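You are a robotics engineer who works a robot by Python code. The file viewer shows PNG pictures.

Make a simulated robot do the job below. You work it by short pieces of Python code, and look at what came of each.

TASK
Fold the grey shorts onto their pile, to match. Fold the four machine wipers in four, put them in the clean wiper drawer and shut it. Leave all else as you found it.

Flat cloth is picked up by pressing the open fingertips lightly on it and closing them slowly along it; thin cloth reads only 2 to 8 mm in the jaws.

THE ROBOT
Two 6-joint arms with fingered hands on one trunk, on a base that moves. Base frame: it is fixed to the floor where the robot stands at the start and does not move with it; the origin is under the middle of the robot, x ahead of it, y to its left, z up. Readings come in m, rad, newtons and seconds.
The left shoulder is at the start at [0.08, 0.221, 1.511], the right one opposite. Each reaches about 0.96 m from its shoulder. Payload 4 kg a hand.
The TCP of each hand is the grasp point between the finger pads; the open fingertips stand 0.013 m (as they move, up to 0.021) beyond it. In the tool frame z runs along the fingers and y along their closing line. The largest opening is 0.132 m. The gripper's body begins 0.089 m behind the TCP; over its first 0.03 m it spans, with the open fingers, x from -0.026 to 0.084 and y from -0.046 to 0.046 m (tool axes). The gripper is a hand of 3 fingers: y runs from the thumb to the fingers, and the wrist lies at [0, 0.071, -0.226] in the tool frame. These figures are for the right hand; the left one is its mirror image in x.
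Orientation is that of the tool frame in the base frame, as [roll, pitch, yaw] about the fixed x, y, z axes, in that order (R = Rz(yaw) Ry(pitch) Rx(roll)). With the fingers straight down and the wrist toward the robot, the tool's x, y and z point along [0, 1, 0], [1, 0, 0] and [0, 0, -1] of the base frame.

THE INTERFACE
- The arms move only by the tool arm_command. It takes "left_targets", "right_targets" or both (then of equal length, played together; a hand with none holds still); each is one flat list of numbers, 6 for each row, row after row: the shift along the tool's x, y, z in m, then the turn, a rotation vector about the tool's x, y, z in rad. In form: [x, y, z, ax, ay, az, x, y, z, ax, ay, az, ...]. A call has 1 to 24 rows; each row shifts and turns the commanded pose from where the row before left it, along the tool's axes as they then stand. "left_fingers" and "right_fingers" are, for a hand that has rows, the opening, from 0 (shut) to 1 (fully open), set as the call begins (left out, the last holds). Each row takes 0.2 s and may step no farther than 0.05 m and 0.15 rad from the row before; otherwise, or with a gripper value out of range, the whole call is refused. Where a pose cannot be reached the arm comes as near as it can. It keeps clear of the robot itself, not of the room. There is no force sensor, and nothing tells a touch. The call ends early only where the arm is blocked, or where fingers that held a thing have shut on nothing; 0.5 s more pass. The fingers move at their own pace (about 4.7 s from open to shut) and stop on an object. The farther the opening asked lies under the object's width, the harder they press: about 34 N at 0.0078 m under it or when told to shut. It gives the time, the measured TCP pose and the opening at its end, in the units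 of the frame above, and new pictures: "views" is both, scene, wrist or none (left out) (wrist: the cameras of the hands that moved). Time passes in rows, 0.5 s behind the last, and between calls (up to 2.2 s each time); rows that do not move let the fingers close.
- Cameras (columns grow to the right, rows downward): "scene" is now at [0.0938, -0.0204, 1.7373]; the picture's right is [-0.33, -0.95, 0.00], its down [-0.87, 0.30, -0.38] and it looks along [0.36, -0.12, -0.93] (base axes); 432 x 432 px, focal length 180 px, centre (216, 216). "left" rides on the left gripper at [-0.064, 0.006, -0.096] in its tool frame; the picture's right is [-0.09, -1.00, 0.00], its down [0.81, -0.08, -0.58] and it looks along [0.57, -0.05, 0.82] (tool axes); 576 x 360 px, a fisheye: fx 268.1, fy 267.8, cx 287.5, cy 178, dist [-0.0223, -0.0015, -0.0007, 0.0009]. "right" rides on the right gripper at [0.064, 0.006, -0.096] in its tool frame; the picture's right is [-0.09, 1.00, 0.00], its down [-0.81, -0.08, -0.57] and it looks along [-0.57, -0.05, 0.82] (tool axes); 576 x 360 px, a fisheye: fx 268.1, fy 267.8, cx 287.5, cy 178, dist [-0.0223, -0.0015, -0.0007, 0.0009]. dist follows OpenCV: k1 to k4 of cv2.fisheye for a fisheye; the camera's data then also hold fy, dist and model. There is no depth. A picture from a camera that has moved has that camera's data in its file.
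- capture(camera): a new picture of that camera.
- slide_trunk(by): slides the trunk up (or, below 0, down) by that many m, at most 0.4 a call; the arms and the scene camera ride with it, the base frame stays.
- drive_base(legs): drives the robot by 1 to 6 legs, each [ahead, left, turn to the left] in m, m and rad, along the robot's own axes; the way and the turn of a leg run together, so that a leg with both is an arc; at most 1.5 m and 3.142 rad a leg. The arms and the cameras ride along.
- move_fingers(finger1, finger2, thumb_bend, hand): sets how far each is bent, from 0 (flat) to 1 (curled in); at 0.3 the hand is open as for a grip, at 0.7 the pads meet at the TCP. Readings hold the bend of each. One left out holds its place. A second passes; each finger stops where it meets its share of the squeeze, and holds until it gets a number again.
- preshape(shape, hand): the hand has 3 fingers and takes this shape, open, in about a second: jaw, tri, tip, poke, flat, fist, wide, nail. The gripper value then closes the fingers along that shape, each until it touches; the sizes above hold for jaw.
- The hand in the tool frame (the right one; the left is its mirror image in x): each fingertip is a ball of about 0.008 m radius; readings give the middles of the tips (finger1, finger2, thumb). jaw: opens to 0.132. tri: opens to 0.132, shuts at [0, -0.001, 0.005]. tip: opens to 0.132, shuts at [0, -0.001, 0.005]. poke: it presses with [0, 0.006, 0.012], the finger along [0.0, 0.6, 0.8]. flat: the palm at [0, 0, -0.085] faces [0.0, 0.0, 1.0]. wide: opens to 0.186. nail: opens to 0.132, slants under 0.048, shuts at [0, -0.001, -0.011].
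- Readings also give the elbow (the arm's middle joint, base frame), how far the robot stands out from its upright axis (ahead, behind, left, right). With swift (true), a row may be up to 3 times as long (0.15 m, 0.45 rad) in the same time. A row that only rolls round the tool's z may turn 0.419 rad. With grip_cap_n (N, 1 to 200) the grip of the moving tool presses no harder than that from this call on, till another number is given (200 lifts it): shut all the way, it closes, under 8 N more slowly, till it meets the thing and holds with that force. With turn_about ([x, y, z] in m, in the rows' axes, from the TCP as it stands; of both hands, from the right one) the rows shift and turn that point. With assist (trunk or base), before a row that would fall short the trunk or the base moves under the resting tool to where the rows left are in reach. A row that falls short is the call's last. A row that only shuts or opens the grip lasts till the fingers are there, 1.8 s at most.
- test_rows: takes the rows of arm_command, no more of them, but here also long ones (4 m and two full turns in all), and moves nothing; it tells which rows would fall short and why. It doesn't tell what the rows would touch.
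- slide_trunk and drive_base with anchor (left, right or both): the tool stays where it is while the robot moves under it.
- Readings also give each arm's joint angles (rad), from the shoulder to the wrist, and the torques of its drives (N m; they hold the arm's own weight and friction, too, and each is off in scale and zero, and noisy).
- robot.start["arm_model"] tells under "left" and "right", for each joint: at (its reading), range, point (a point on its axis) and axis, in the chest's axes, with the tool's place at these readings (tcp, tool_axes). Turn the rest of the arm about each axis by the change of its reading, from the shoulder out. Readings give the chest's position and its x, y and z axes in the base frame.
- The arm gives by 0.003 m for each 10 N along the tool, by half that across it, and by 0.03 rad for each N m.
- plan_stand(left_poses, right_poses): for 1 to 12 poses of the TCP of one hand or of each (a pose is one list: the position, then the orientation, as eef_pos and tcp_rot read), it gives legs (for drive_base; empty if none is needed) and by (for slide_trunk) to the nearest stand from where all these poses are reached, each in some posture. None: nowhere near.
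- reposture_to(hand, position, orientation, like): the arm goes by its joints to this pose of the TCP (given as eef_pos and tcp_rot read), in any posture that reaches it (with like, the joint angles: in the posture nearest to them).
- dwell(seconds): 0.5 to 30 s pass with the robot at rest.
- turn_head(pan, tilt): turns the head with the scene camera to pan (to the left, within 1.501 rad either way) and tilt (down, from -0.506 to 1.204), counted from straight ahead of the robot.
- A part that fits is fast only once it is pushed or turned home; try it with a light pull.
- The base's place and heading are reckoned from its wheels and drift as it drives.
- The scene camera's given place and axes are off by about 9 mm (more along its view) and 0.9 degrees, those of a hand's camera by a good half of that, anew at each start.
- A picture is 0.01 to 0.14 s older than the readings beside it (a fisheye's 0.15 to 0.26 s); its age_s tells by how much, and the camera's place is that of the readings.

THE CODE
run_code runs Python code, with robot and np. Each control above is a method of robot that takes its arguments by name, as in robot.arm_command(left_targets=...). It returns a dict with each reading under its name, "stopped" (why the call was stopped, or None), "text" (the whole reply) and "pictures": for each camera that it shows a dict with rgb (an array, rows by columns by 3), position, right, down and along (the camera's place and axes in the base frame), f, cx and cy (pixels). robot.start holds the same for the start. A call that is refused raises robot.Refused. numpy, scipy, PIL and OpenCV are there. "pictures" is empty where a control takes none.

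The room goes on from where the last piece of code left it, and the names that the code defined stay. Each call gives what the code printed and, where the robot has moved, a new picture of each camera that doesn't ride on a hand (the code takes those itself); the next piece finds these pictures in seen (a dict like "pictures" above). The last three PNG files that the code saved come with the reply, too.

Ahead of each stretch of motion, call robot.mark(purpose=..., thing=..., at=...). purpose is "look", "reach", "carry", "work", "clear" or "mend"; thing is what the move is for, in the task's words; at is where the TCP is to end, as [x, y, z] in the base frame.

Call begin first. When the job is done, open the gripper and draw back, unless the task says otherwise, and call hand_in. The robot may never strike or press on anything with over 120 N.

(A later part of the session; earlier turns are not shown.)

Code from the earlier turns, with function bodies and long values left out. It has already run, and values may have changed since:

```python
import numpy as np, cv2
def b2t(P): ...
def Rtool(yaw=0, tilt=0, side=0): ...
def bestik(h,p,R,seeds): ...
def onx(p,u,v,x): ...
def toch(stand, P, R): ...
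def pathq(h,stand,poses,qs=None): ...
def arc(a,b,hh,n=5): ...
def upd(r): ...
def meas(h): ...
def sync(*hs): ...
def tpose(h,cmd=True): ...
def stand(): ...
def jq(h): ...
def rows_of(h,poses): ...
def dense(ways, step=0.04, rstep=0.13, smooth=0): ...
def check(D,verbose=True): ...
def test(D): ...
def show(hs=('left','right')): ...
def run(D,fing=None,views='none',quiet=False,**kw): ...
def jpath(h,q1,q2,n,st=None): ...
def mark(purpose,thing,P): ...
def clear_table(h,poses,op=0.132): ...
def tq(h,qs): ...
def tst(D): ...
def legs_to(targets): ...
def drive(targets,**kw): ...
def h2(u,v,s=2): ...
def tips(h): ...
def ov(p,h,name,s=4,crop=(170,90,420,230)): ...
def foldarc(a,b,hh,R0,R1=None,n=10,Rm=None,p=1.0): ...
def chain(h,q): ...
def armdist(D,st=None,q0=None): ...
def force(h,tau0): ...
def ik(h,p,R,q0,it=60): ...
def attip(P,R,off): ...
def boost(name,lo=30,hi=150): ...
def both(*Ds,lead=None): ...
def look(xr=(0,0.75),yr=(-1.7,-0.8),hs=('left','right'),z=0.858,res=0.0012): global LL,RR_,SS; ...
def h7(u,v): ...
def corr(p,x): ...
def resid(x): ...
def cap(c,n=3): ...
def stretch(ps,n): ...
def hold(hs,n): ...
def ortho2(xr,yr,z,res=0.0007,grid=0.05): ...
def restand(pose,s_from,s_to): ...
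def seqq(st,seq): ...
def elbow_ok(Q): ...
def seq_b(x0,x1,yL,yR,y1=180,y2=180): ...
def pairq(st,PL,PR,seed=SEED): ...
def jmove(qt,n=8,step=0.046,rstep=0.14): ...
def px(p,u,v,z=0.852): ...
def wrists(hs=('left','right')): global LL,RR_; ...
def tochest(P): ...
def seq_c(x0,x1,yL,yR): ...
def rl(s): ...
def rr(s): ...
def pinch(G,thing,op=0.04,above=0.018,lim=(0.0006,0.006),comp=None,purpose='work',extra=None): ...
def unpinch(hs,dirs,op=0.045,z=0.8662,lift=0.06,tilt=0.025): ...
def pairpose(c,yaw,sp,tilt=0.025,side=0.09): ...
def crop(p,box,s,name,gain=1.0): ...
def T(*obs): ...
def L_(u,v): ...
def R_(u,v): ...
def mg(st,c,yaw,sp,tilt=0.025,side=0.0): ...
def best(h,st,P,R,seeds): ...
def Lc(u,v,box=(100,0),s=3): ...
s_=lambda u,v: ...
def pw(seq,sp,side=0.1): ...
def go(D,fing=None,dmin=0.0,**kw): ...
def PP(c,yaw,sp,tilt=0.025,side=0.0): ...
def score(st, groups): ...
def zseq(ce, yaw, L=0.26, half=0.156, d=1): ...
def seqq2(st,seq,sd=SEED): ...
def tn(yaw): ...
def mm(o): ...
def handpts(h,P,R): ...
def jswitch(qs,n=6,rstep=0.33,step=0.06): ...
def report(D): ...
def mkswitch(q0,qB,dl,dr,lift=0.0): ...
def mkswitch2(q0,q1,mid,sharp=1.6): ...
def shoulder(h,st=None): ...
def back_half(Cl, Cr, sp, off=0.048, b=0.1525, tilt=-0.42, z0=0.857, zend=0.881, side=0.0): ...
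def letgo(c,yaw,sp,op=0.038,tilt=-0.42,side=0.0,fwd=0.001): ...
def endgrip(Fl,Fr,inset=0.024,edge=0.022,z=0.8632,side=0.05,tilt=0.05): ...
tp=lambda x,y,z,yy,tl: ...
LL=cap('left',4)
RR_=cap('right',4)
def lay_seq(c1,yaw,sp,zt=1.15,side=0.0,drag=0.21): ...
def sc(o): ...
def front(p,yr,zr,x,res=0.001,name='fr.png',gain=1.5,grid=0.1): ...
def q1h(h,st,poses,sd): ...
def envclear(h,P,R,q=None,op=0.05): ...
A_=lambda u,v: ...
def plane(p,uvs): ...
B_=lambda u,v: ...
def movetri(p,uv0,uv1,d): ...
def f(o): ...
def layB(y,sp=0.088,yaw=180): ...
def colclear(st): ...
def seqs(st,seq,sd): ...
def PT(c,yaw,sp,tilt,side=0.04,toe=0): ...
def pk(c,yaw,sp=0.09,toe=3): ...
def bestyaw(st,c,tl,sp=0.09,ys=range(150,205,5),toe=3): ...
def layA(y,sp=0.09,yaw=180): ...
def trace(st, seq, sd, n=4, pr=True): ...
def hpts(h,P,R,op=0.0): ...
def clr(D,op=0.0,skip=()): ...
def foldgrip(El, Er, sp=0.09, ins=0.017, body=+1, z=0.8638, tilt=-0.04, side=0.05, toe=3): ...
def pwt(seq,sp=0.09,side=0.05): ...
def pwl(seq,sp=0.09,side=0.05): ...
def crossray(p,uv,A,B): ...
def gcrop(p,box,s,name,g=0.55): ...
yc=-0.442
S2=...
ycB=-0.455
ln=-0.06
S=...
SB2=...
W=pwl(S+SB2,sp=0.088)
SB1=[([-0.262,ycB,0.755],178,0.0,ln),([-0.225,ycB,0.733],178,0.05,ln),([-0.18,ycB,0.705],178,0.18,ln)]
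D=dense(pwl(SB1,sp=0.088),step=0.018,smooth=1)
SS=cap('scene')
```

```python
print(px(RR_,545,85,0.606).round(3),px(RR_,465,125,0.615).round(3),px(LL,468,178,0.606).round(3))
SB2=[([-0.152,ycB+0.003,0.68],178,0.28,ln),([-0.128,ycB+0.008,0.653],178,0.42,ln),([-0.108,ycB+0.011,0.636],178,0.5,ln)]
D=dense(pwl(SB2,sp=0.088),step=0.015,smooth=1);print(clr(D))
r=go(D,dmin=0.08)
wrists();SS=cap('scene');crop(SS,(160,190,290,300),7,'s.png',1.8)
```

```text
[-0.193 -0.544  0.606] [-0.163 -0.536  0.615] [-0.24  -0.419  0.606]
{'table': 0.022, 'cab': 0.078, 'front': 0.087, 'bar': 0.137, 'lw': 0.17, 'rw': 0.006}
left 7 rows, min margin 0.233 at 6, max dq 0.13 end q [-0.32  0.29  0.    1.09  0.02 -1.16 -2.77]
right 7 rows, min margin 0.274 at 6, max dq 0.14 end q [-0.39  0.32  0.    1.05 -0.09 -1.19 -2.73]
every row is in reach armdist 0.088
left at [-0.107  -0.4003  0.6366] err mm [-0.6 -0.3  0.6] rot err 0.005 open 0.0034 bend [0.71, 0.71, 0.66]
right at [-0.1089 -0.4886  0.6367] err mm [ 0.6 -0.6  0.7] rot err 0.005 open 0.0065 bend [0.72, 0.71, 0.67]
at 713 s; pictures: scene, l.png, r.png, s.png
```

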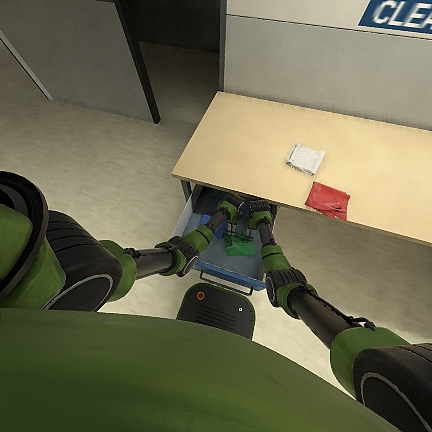

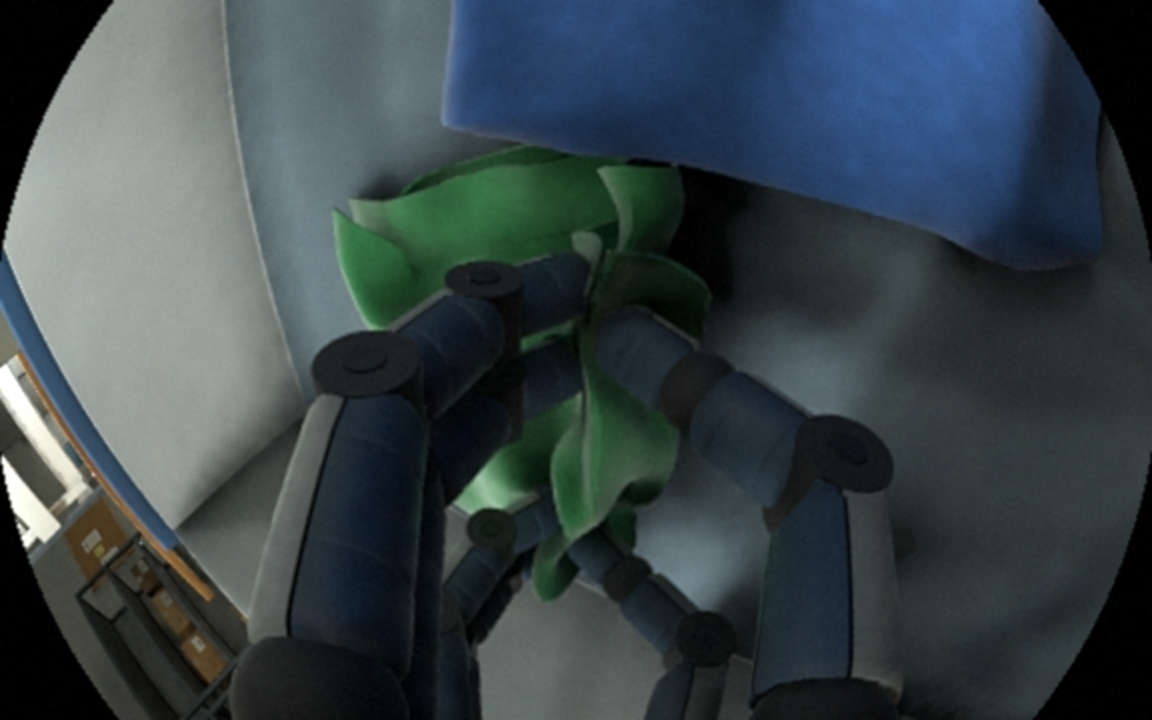

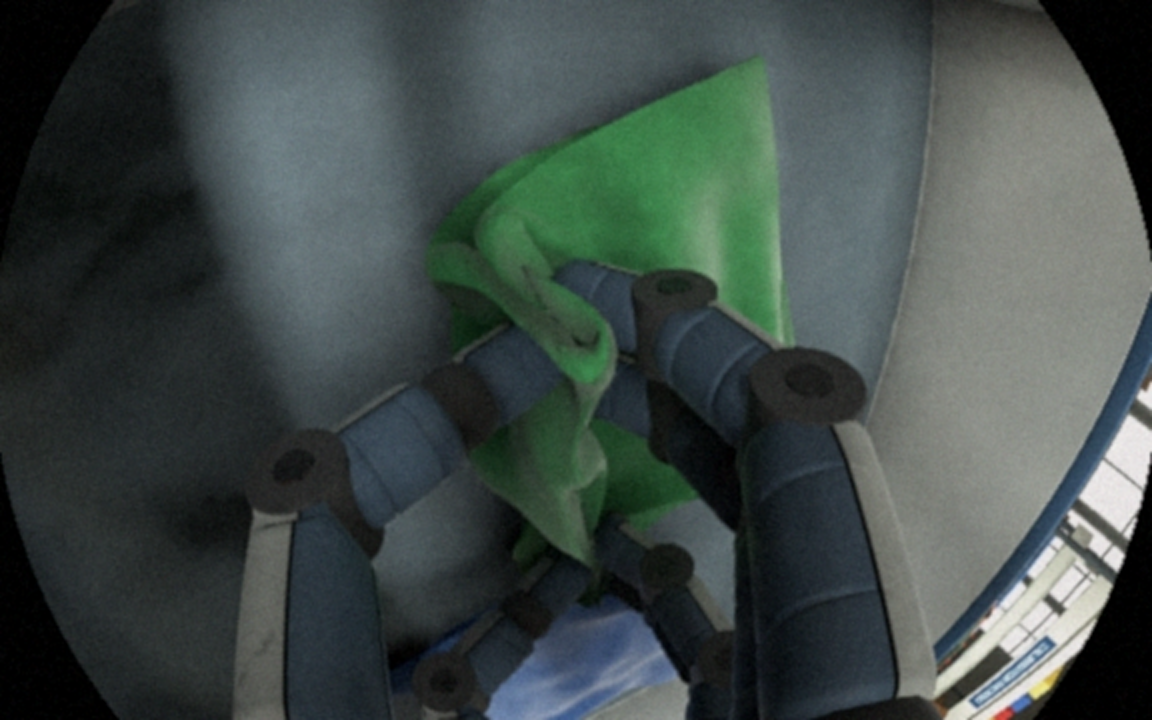

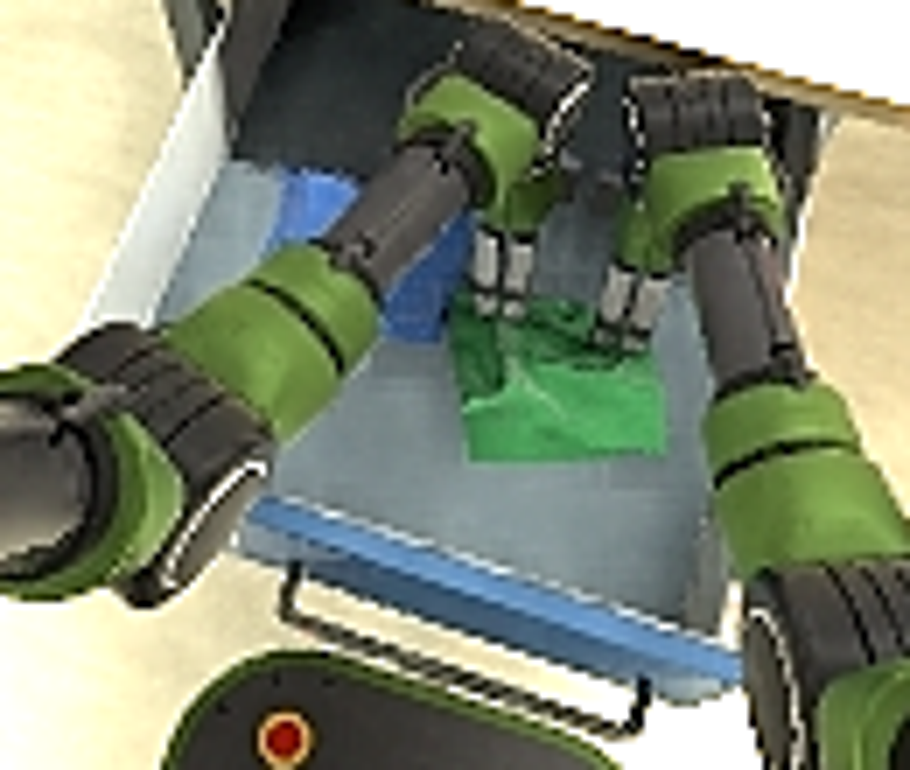

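```python
c=np.array([-0.108,ycB+0.012,0.636])
S3=[(c+[0.003*i,0.0002*i,0.0],178,0.5-0.05*i,ln) for i in range(1,10)]+[(c+[x,0.002,z],178,tl,ln) for x,z,tl in [(0.04,-0.002,0.0),(0.053,-0.003,-0.05),(0.066,-0.002,-0.1),(0.078,0.004,-0.15),(0.084,0.02,-0.2),(0.07,0.05,-0.25),(0.04,0.08,-0.25),(0.0,0.105,-0.2),(-0.04,0.12,-0.15)]]
D=pwl(S3,sp=0.088);print(clr(D,op=0.05))
mark('clear','green wiper',S3[-1][0])
if min(clr(D,op=0.05).values())>0.005: r=go(D,dmin=0.08,fing={'left':0.05,'right':0.05})
wrists();ortho2((-0.28,0.04),(-0.58,-0.3),0.615,res=0.0006)
```

```text
{'table': 0.031, 'cab': 0.038, 'front': 0.078, 'bar': 0.148, 'lw': 0.165, 'rw': 0.009}
left 18 rows, min margin 0.239 at 0, max dq 0.18 end q [-0.52 -0.23  0.    1.97 -0.36 -0.97 -2.51]
right 18 rows, min margin 0.291 at 0, max dq 0.18 end q [-0.62 -0.17  0.    1.93 -0.53 -1.09 -2.43]
every row is in reach armdist 0.088
left at [-0.1462 -0.3979  0.7554] err mm [ 0.2 -0.9 -0.6] rot err 0.005 open 0.0513 bend [0.55, 0.55, 0.54]
right at [-0.1486 -0.4855  0.7561] err mm [ 0.9 -0.6  0.1] rot err 0.004 open 0.0503 bend [0.55, 0.55, 0.55]
at 718 s; pictures: scene, l.png, r.png, o2.png
```

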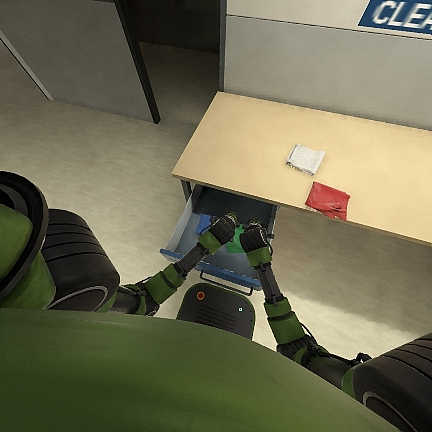

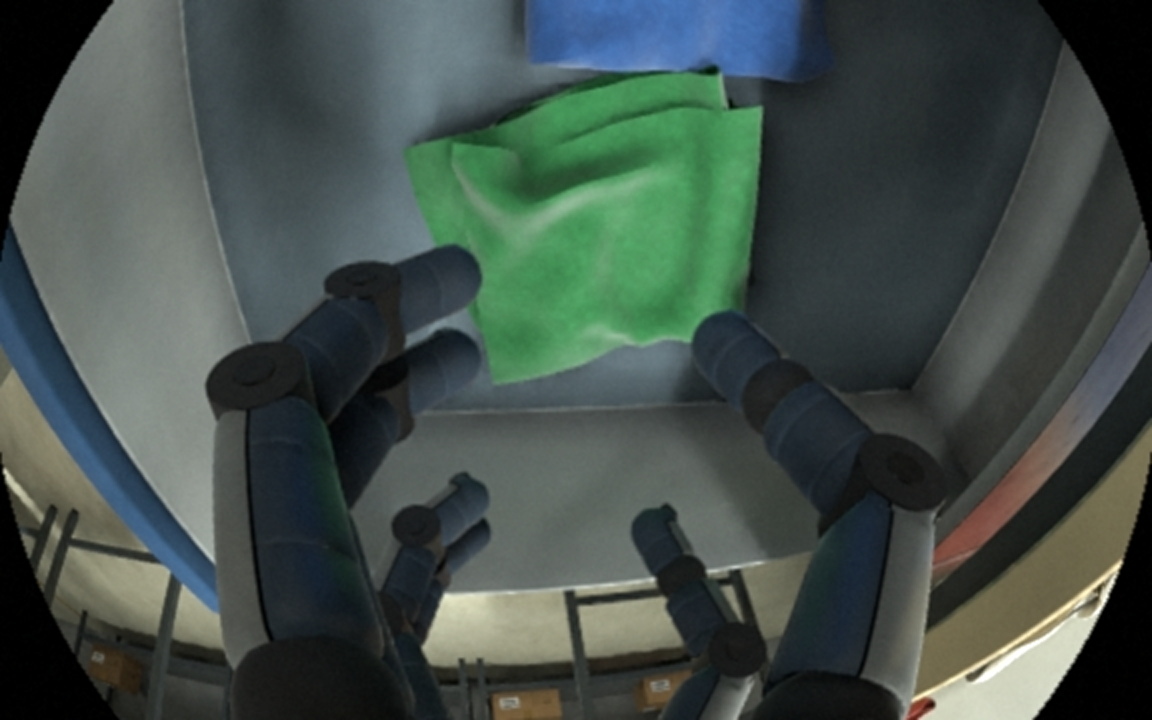

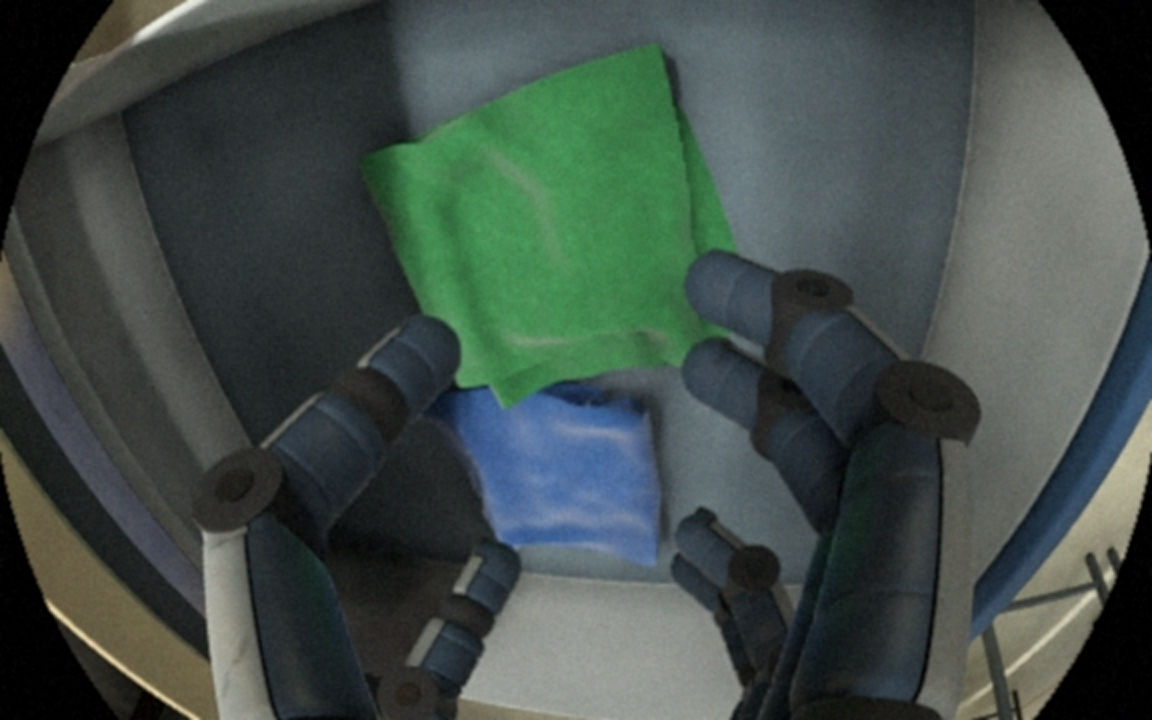

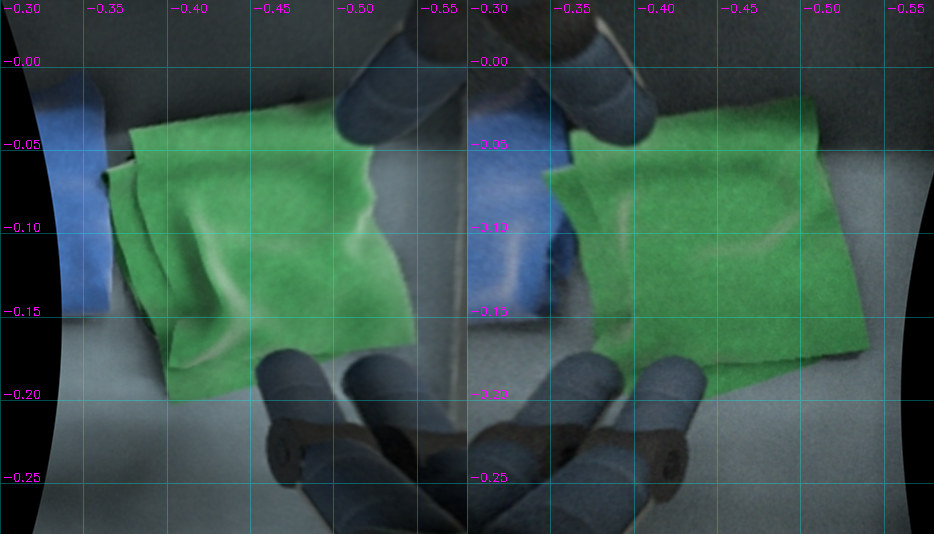

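```python
mark('mend','blue wiper',[-0.145,-0.277,0.618])
r=drive([(-0.587,-0.272,-0.02)]);print(tpose('left')[0],tpose('right')[0])
wrists();L8=cap('left',6);R8=cap('right',6)
gcrop(R8,(170,0,420,240),4,'c2.png');gcrop(L8,(170,0,420,240),4,'c1.png')
ortho2((-0.24,0.04),(-0.42,-0.14),0.62,res=0.0006)
```

```text
stopped None stand [-0.588 -0.27  -0.012  1.317]
[-0.1461 -0.2319  0.7552] [-0.1473 -0.3196  0.7566]
at 720 s; pictures: scene, c2.png, c1.png, o2.png
```

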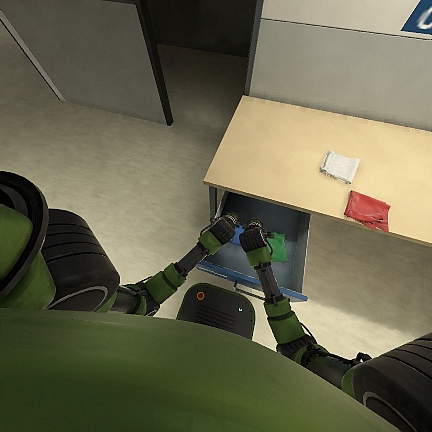

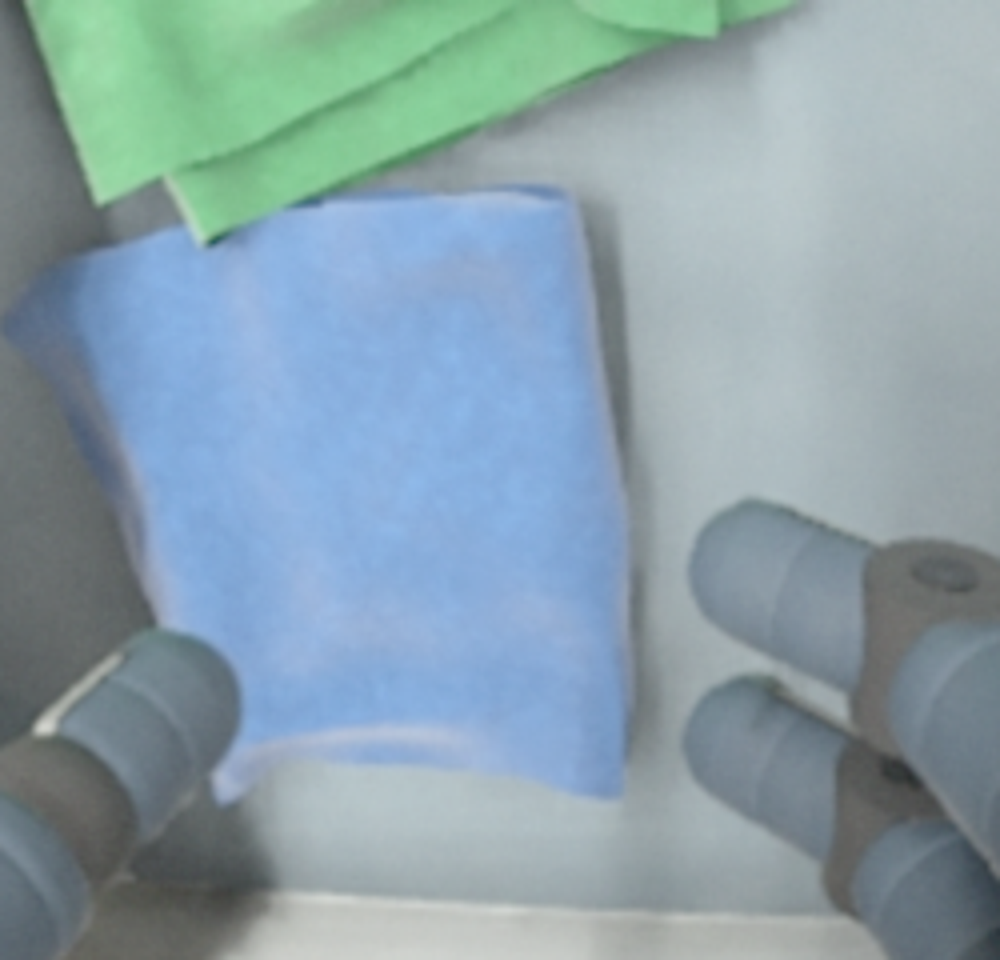

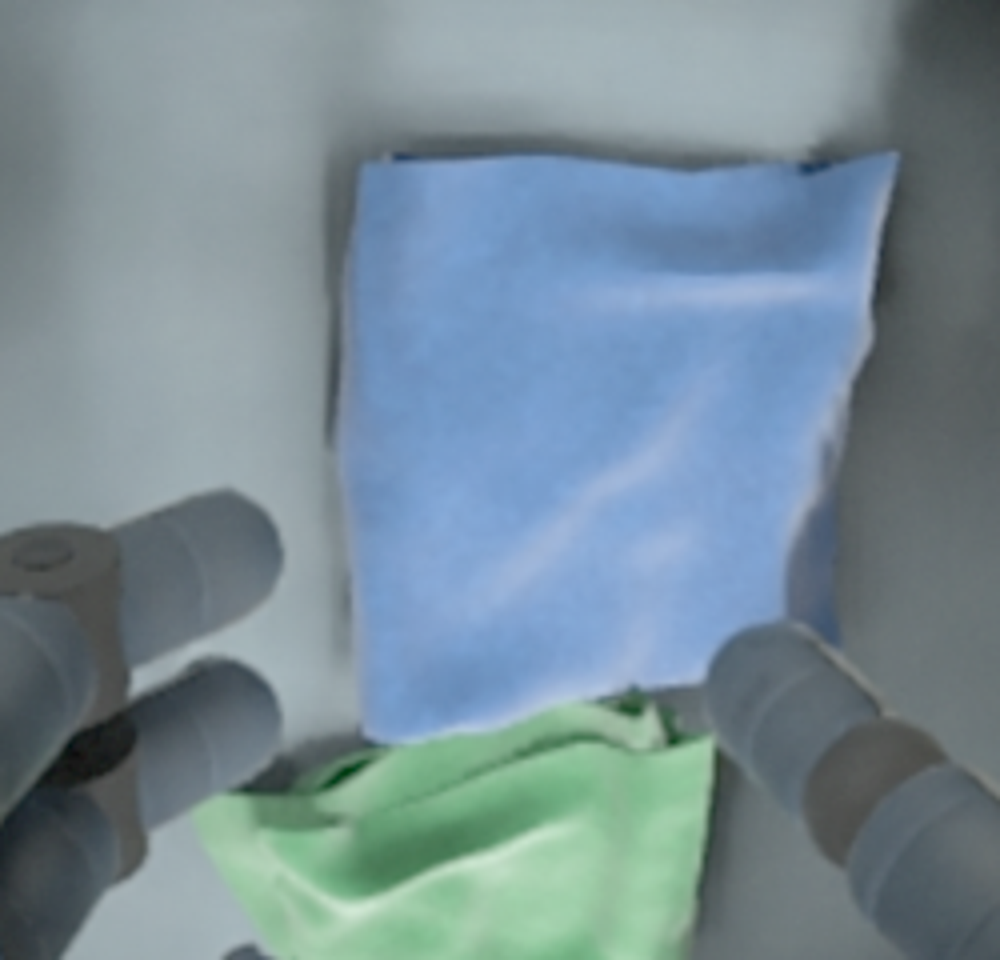

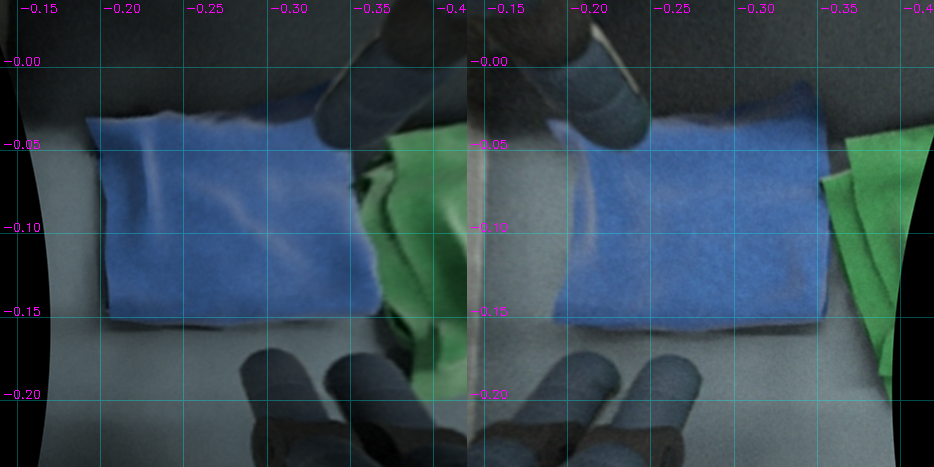

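```python
c0=np.array([-0.142,-0.277,0.6215]);ln=0.04
W=pwl([(c0+[-0.003,0,0.04],179,-0.05,ln)],sp=0.09);D=dense(W,step=0.03);print(clr(D,op=0.05))
r=go(D,dmin=0.08,fing={'left':0.03,'right':0.03})
Wg=pwl([(c0,179,-0.04,0.02)],sp=0.09);G={h:Wg[h][0] for h in Wg};print(clr(Wg,op=0.03))
ok=pinch(G,'blue wiper',op=0.03,above=0.024,purpose='mend',lim=(-0.002,0.008));print(ok)
wrists()
```

```text
{'table': 0.098, 'cab': 0.14, 'front': 0.074, 'bar': 0.111, 'lw': 0.025, 'rw': 0.165}
left 4 rows, min margin 0.518 at 0, max dq 0.09 end q [-0.56 -0.12  0.    1.64 -0.46 -0.9  -2.41]
right 4 rows, min margin 0.554 at 3, max dq 0.08 end q [-0.5  -0.15  0.    1.66 -0.37 -0.84 -2.45]
every row is in reach armdist 0.088
left at [-0.1445 -0.2327  0.6616] err mm [-0.3 -0.7  0.1] rot err 0.004 open 0.0282 bend [0.62, 0.62, 0.61]
right at [-0.1459 -0.3229  0.6616] err mm [-0.1 -0.9  0.1] rot err 0.005 open 0.0279 bend [0.61, 0.61, 0.61]
{'table': 0.14, 'cab': 0.164, 'front': 0.066, 'bar': 0.121, 'lw': 0.012, 'rw': 0.161}
left at [-0.1412 -0.2333  0.6228] err mm [ 0.  -1.3  1.3] rot err 0.006 open 0.0296 bend [0.61, 0.61, 0.6]
right at [-0.1433 -0.3227  0.6218] err mm [-0.5 -0.7  0.3] rot err 0.003 open 0.0296 bend [0.61, 0.61, 0.61]
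left at [-0.1412 -0.234   0.6234] err mm [ 0.  -2.   1.9] rot err 0.006 open 0.0041 bend [0.72, 0.72, 0.65]
right at [-0.1433 -0.3226  0.6221] err mm [-0.5 -0.6  0.6] rot err 0.002 open 0.0 bend [0.71, 0.71, 0.69]
held? {'left': True, 'right': np.False_}
False
at 727 s; pictures: scene, l.png, r.png
```

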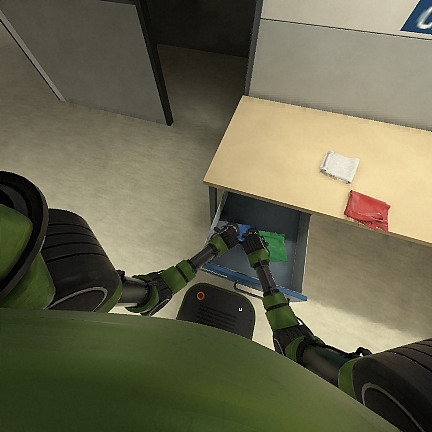

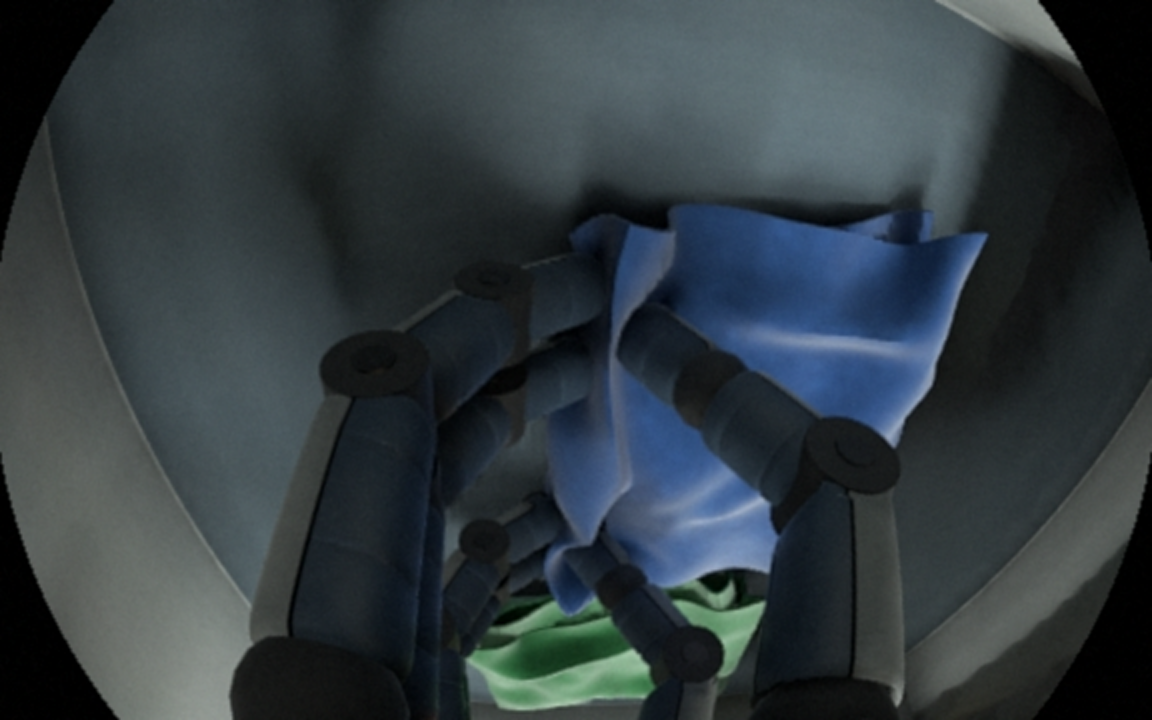

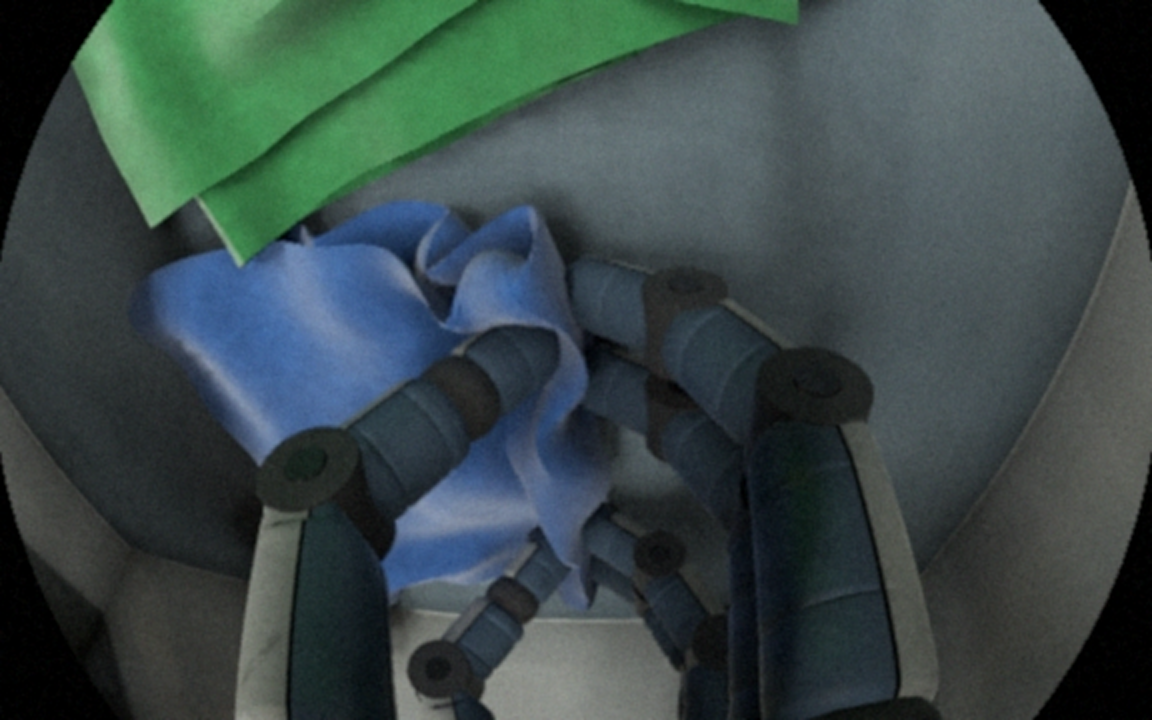

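```python
ycL=-0.272
S=[([-0.155,-0.275,0.635],179,-0.04,0.04),([-0.18,ycL,0.70],179,-0.03,0.04),([-0.215,ycL,0.785],179,0.0,0.04),([-0.272,ycL,0.78],179,0.0,0.04)]
D=dense(pwl(S),step=[0.012,0.028,0.03,0.028],smooth=1);print(clr(D))
mark('mend','blue wiper',S[-1][0])
if min(clr(D).values())>0.008: r=go(D,dmin=0.08)
wrists();SS=cap('scene');crop(SS,(180,190,310,300),7,'s.png',1.8)
```

```text
{'table': 0.144, 'cab': 0.178, 'front': 0.027, 'bar': 0.107, 'lw': 0.015, 'rw': 0.162}
left 10 rows, min margin 0.361 at 9, max dq 0.10 end q [-0.8  -0.38  0.    2.2  -0.49 -1.33 -2.34]
right 10 rows, min margin 0.344 at 9, max dq 0.10 end q [-0.76 -0.41  0.    2.22 -0.43 -1.26 -2.33]
every row is in reach armdist 0.090
left at [-0.2717 -0.2282  0.7803] err mm [-0.5 -1.2  0.3] rot err 0.005 open 0.0037 bend [0.72, 0.72, 0.65]
right at [-0.2729 -0.3171  0.7803] err mm [-0.1 -0.1  0.3] rot err 0.003 open 0.0 bend [0.71, 0.7, 0.69]
at 732 s; pictures: scene, l.png, r.png, s.png
```

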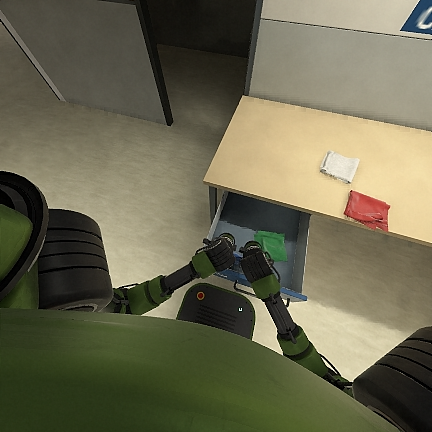

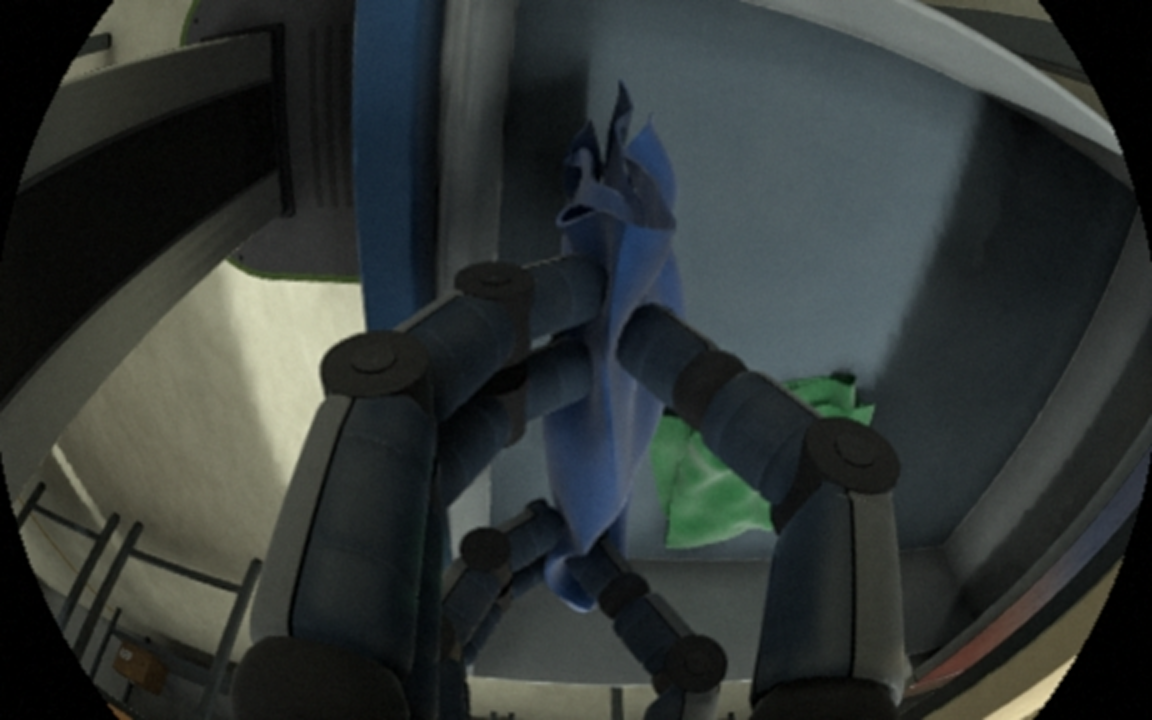

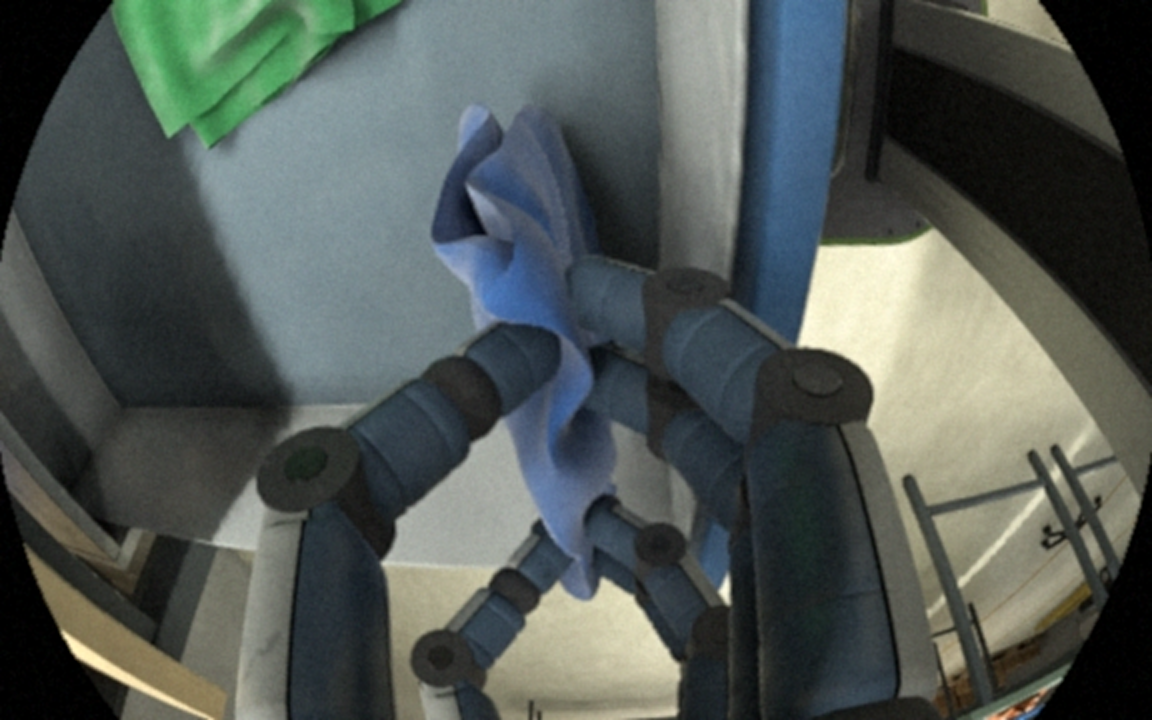

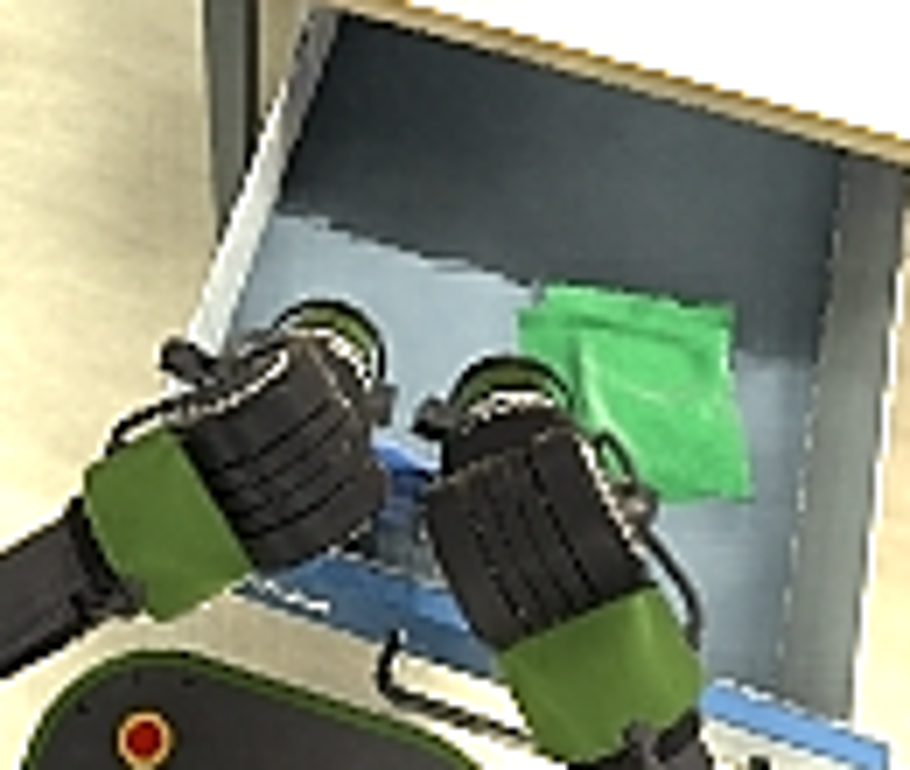

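```python
ln=0.04
SB1=[([-0.266,ycL,0.757],179,-0.03,ln),([-0.228,ycL,0.735],179,-0.03,ln),([-0.18,ycL,0.706],179,0.05,ln)]
D=dense(pwl(SB1),step=0.018,smooth=1);print(clr(D))
r=go(D,dmin=0.08)
wrists();SS=cap('scene');crop(SS,(180,190,310,300),7,'s.png',1.8)
```

```text
{'table': 0.149, 'cab': 0.193, 'front': 0.02, 'bar': 0.093, 'lw': 0.058, 'rw': 0.181}
left 7 rows, min margin 0.410 at 0, max dq 0.08 end q [-0.57 -0.17  0.    1.83 -0.36 -1.12 -2.51]
right 7 rows, min margin 0.394 at 0, max dq 0.06 end q [-0.54 -0.19  0.    1.84 -0.29 -1.07 -2.5 ]
every row is in reach armdist 0.090
left at [-0.1795 -0.2277  0.7062] err mm [-0.3 -0.7  0.2] rot err 0.005 open 0.0037 bend [0.72, 0.71, 0.65]
right at [-0.1815 -0.3173  0.7063] err mm [-0.7 -0.4  0.3] rot err 0.002 open 0.0 bend [0.71, 0.7, 0.69]
at 734 s; pictures: scene, l.png, r.png, s.png
```

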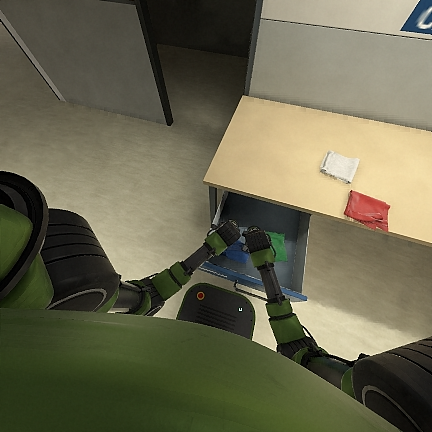

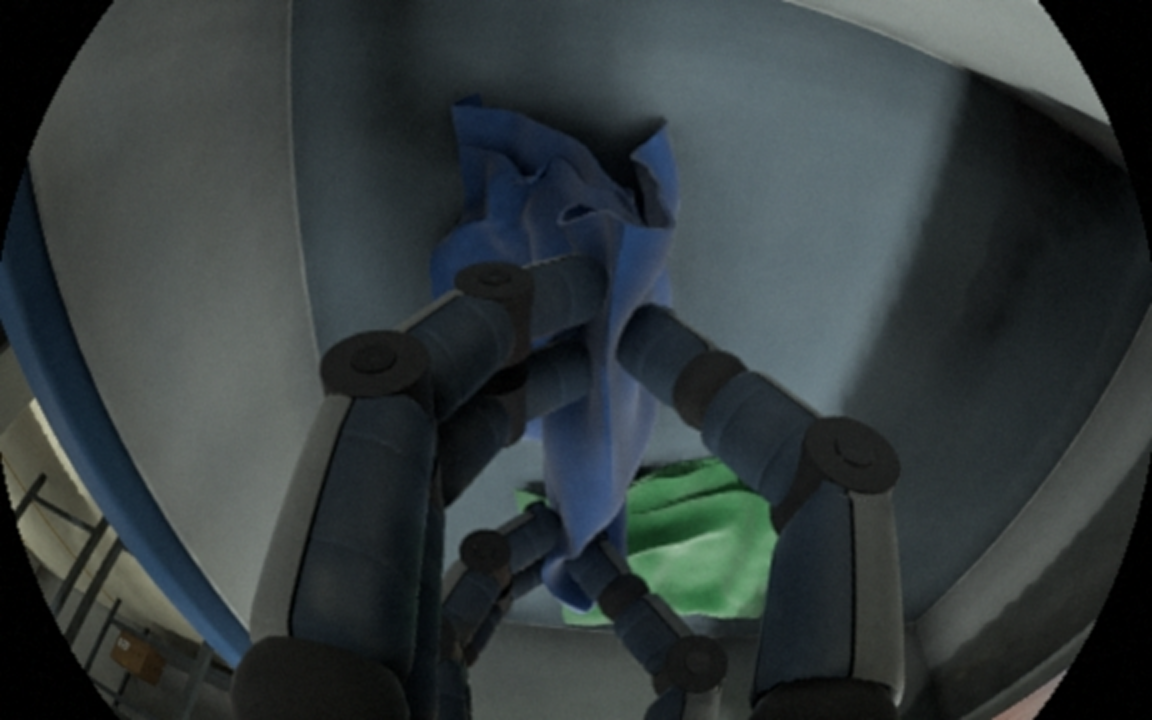

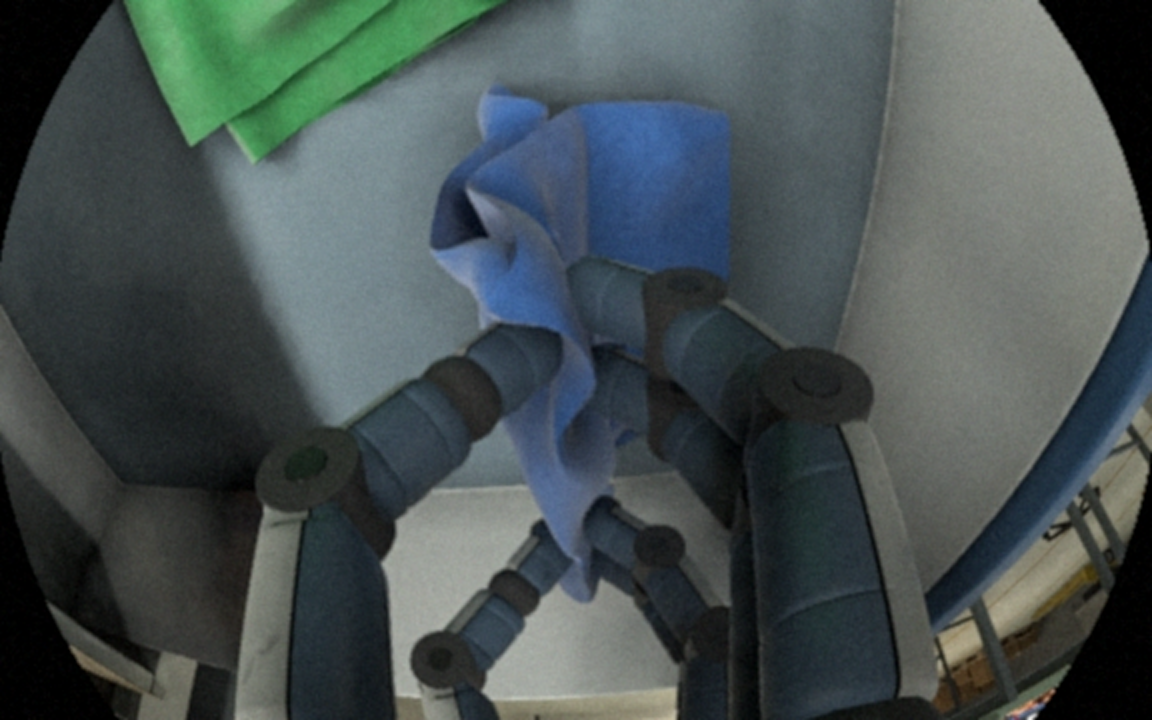

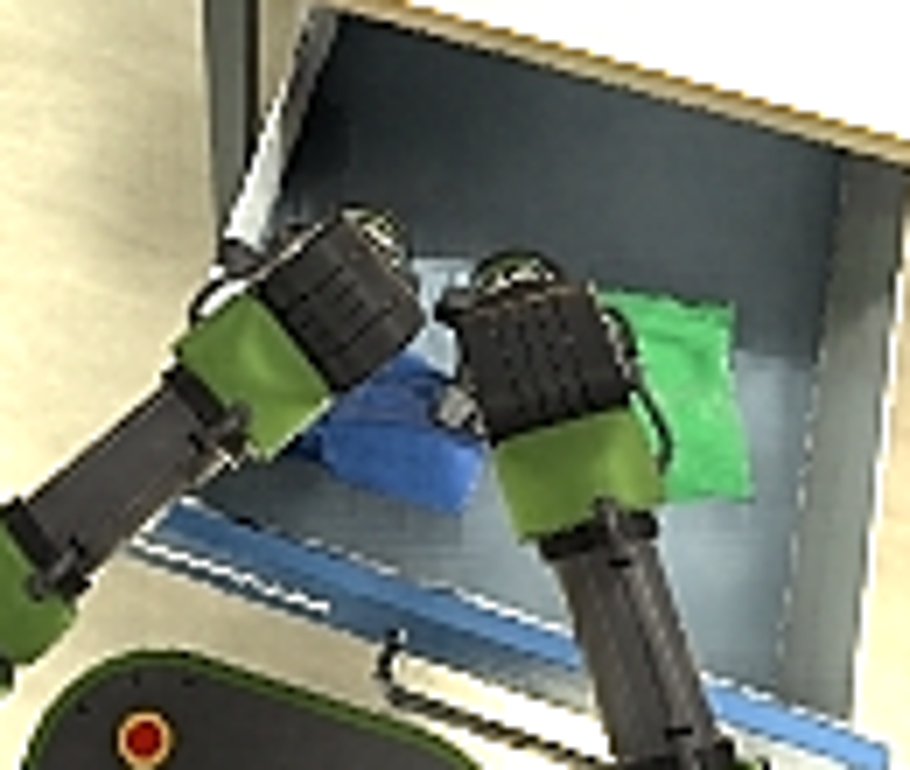

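```python
L8=cap('left',6);R8=cap('right',6)
gcrop(R8,(200,30,320,150),8,'c2.png',0.7);gcrop(L8,(210,35,355,155),7,'c1.png',0.6)
print(px(LL,665,120,0.606).round(3),px(LL,632,155,0.62).round(3),px(RR_,492,90,0.61).round(3),px(RR_,545,108,0.606).round(3),px(RR_,728,115,0.606).round(3),px(LL,455,105,0.606).round(3))
```

```text
[-0.154 -0.194  0.606] [-0.165 -0.206  0.62 ] [-0.162 -0.355  0.61 ] [-0.179 -0.344  0.606] [-0.246 -0.336  0.606] [-0.231 -0.194  0.606]
at 734 s; pictures: c2.png, c1.png
```

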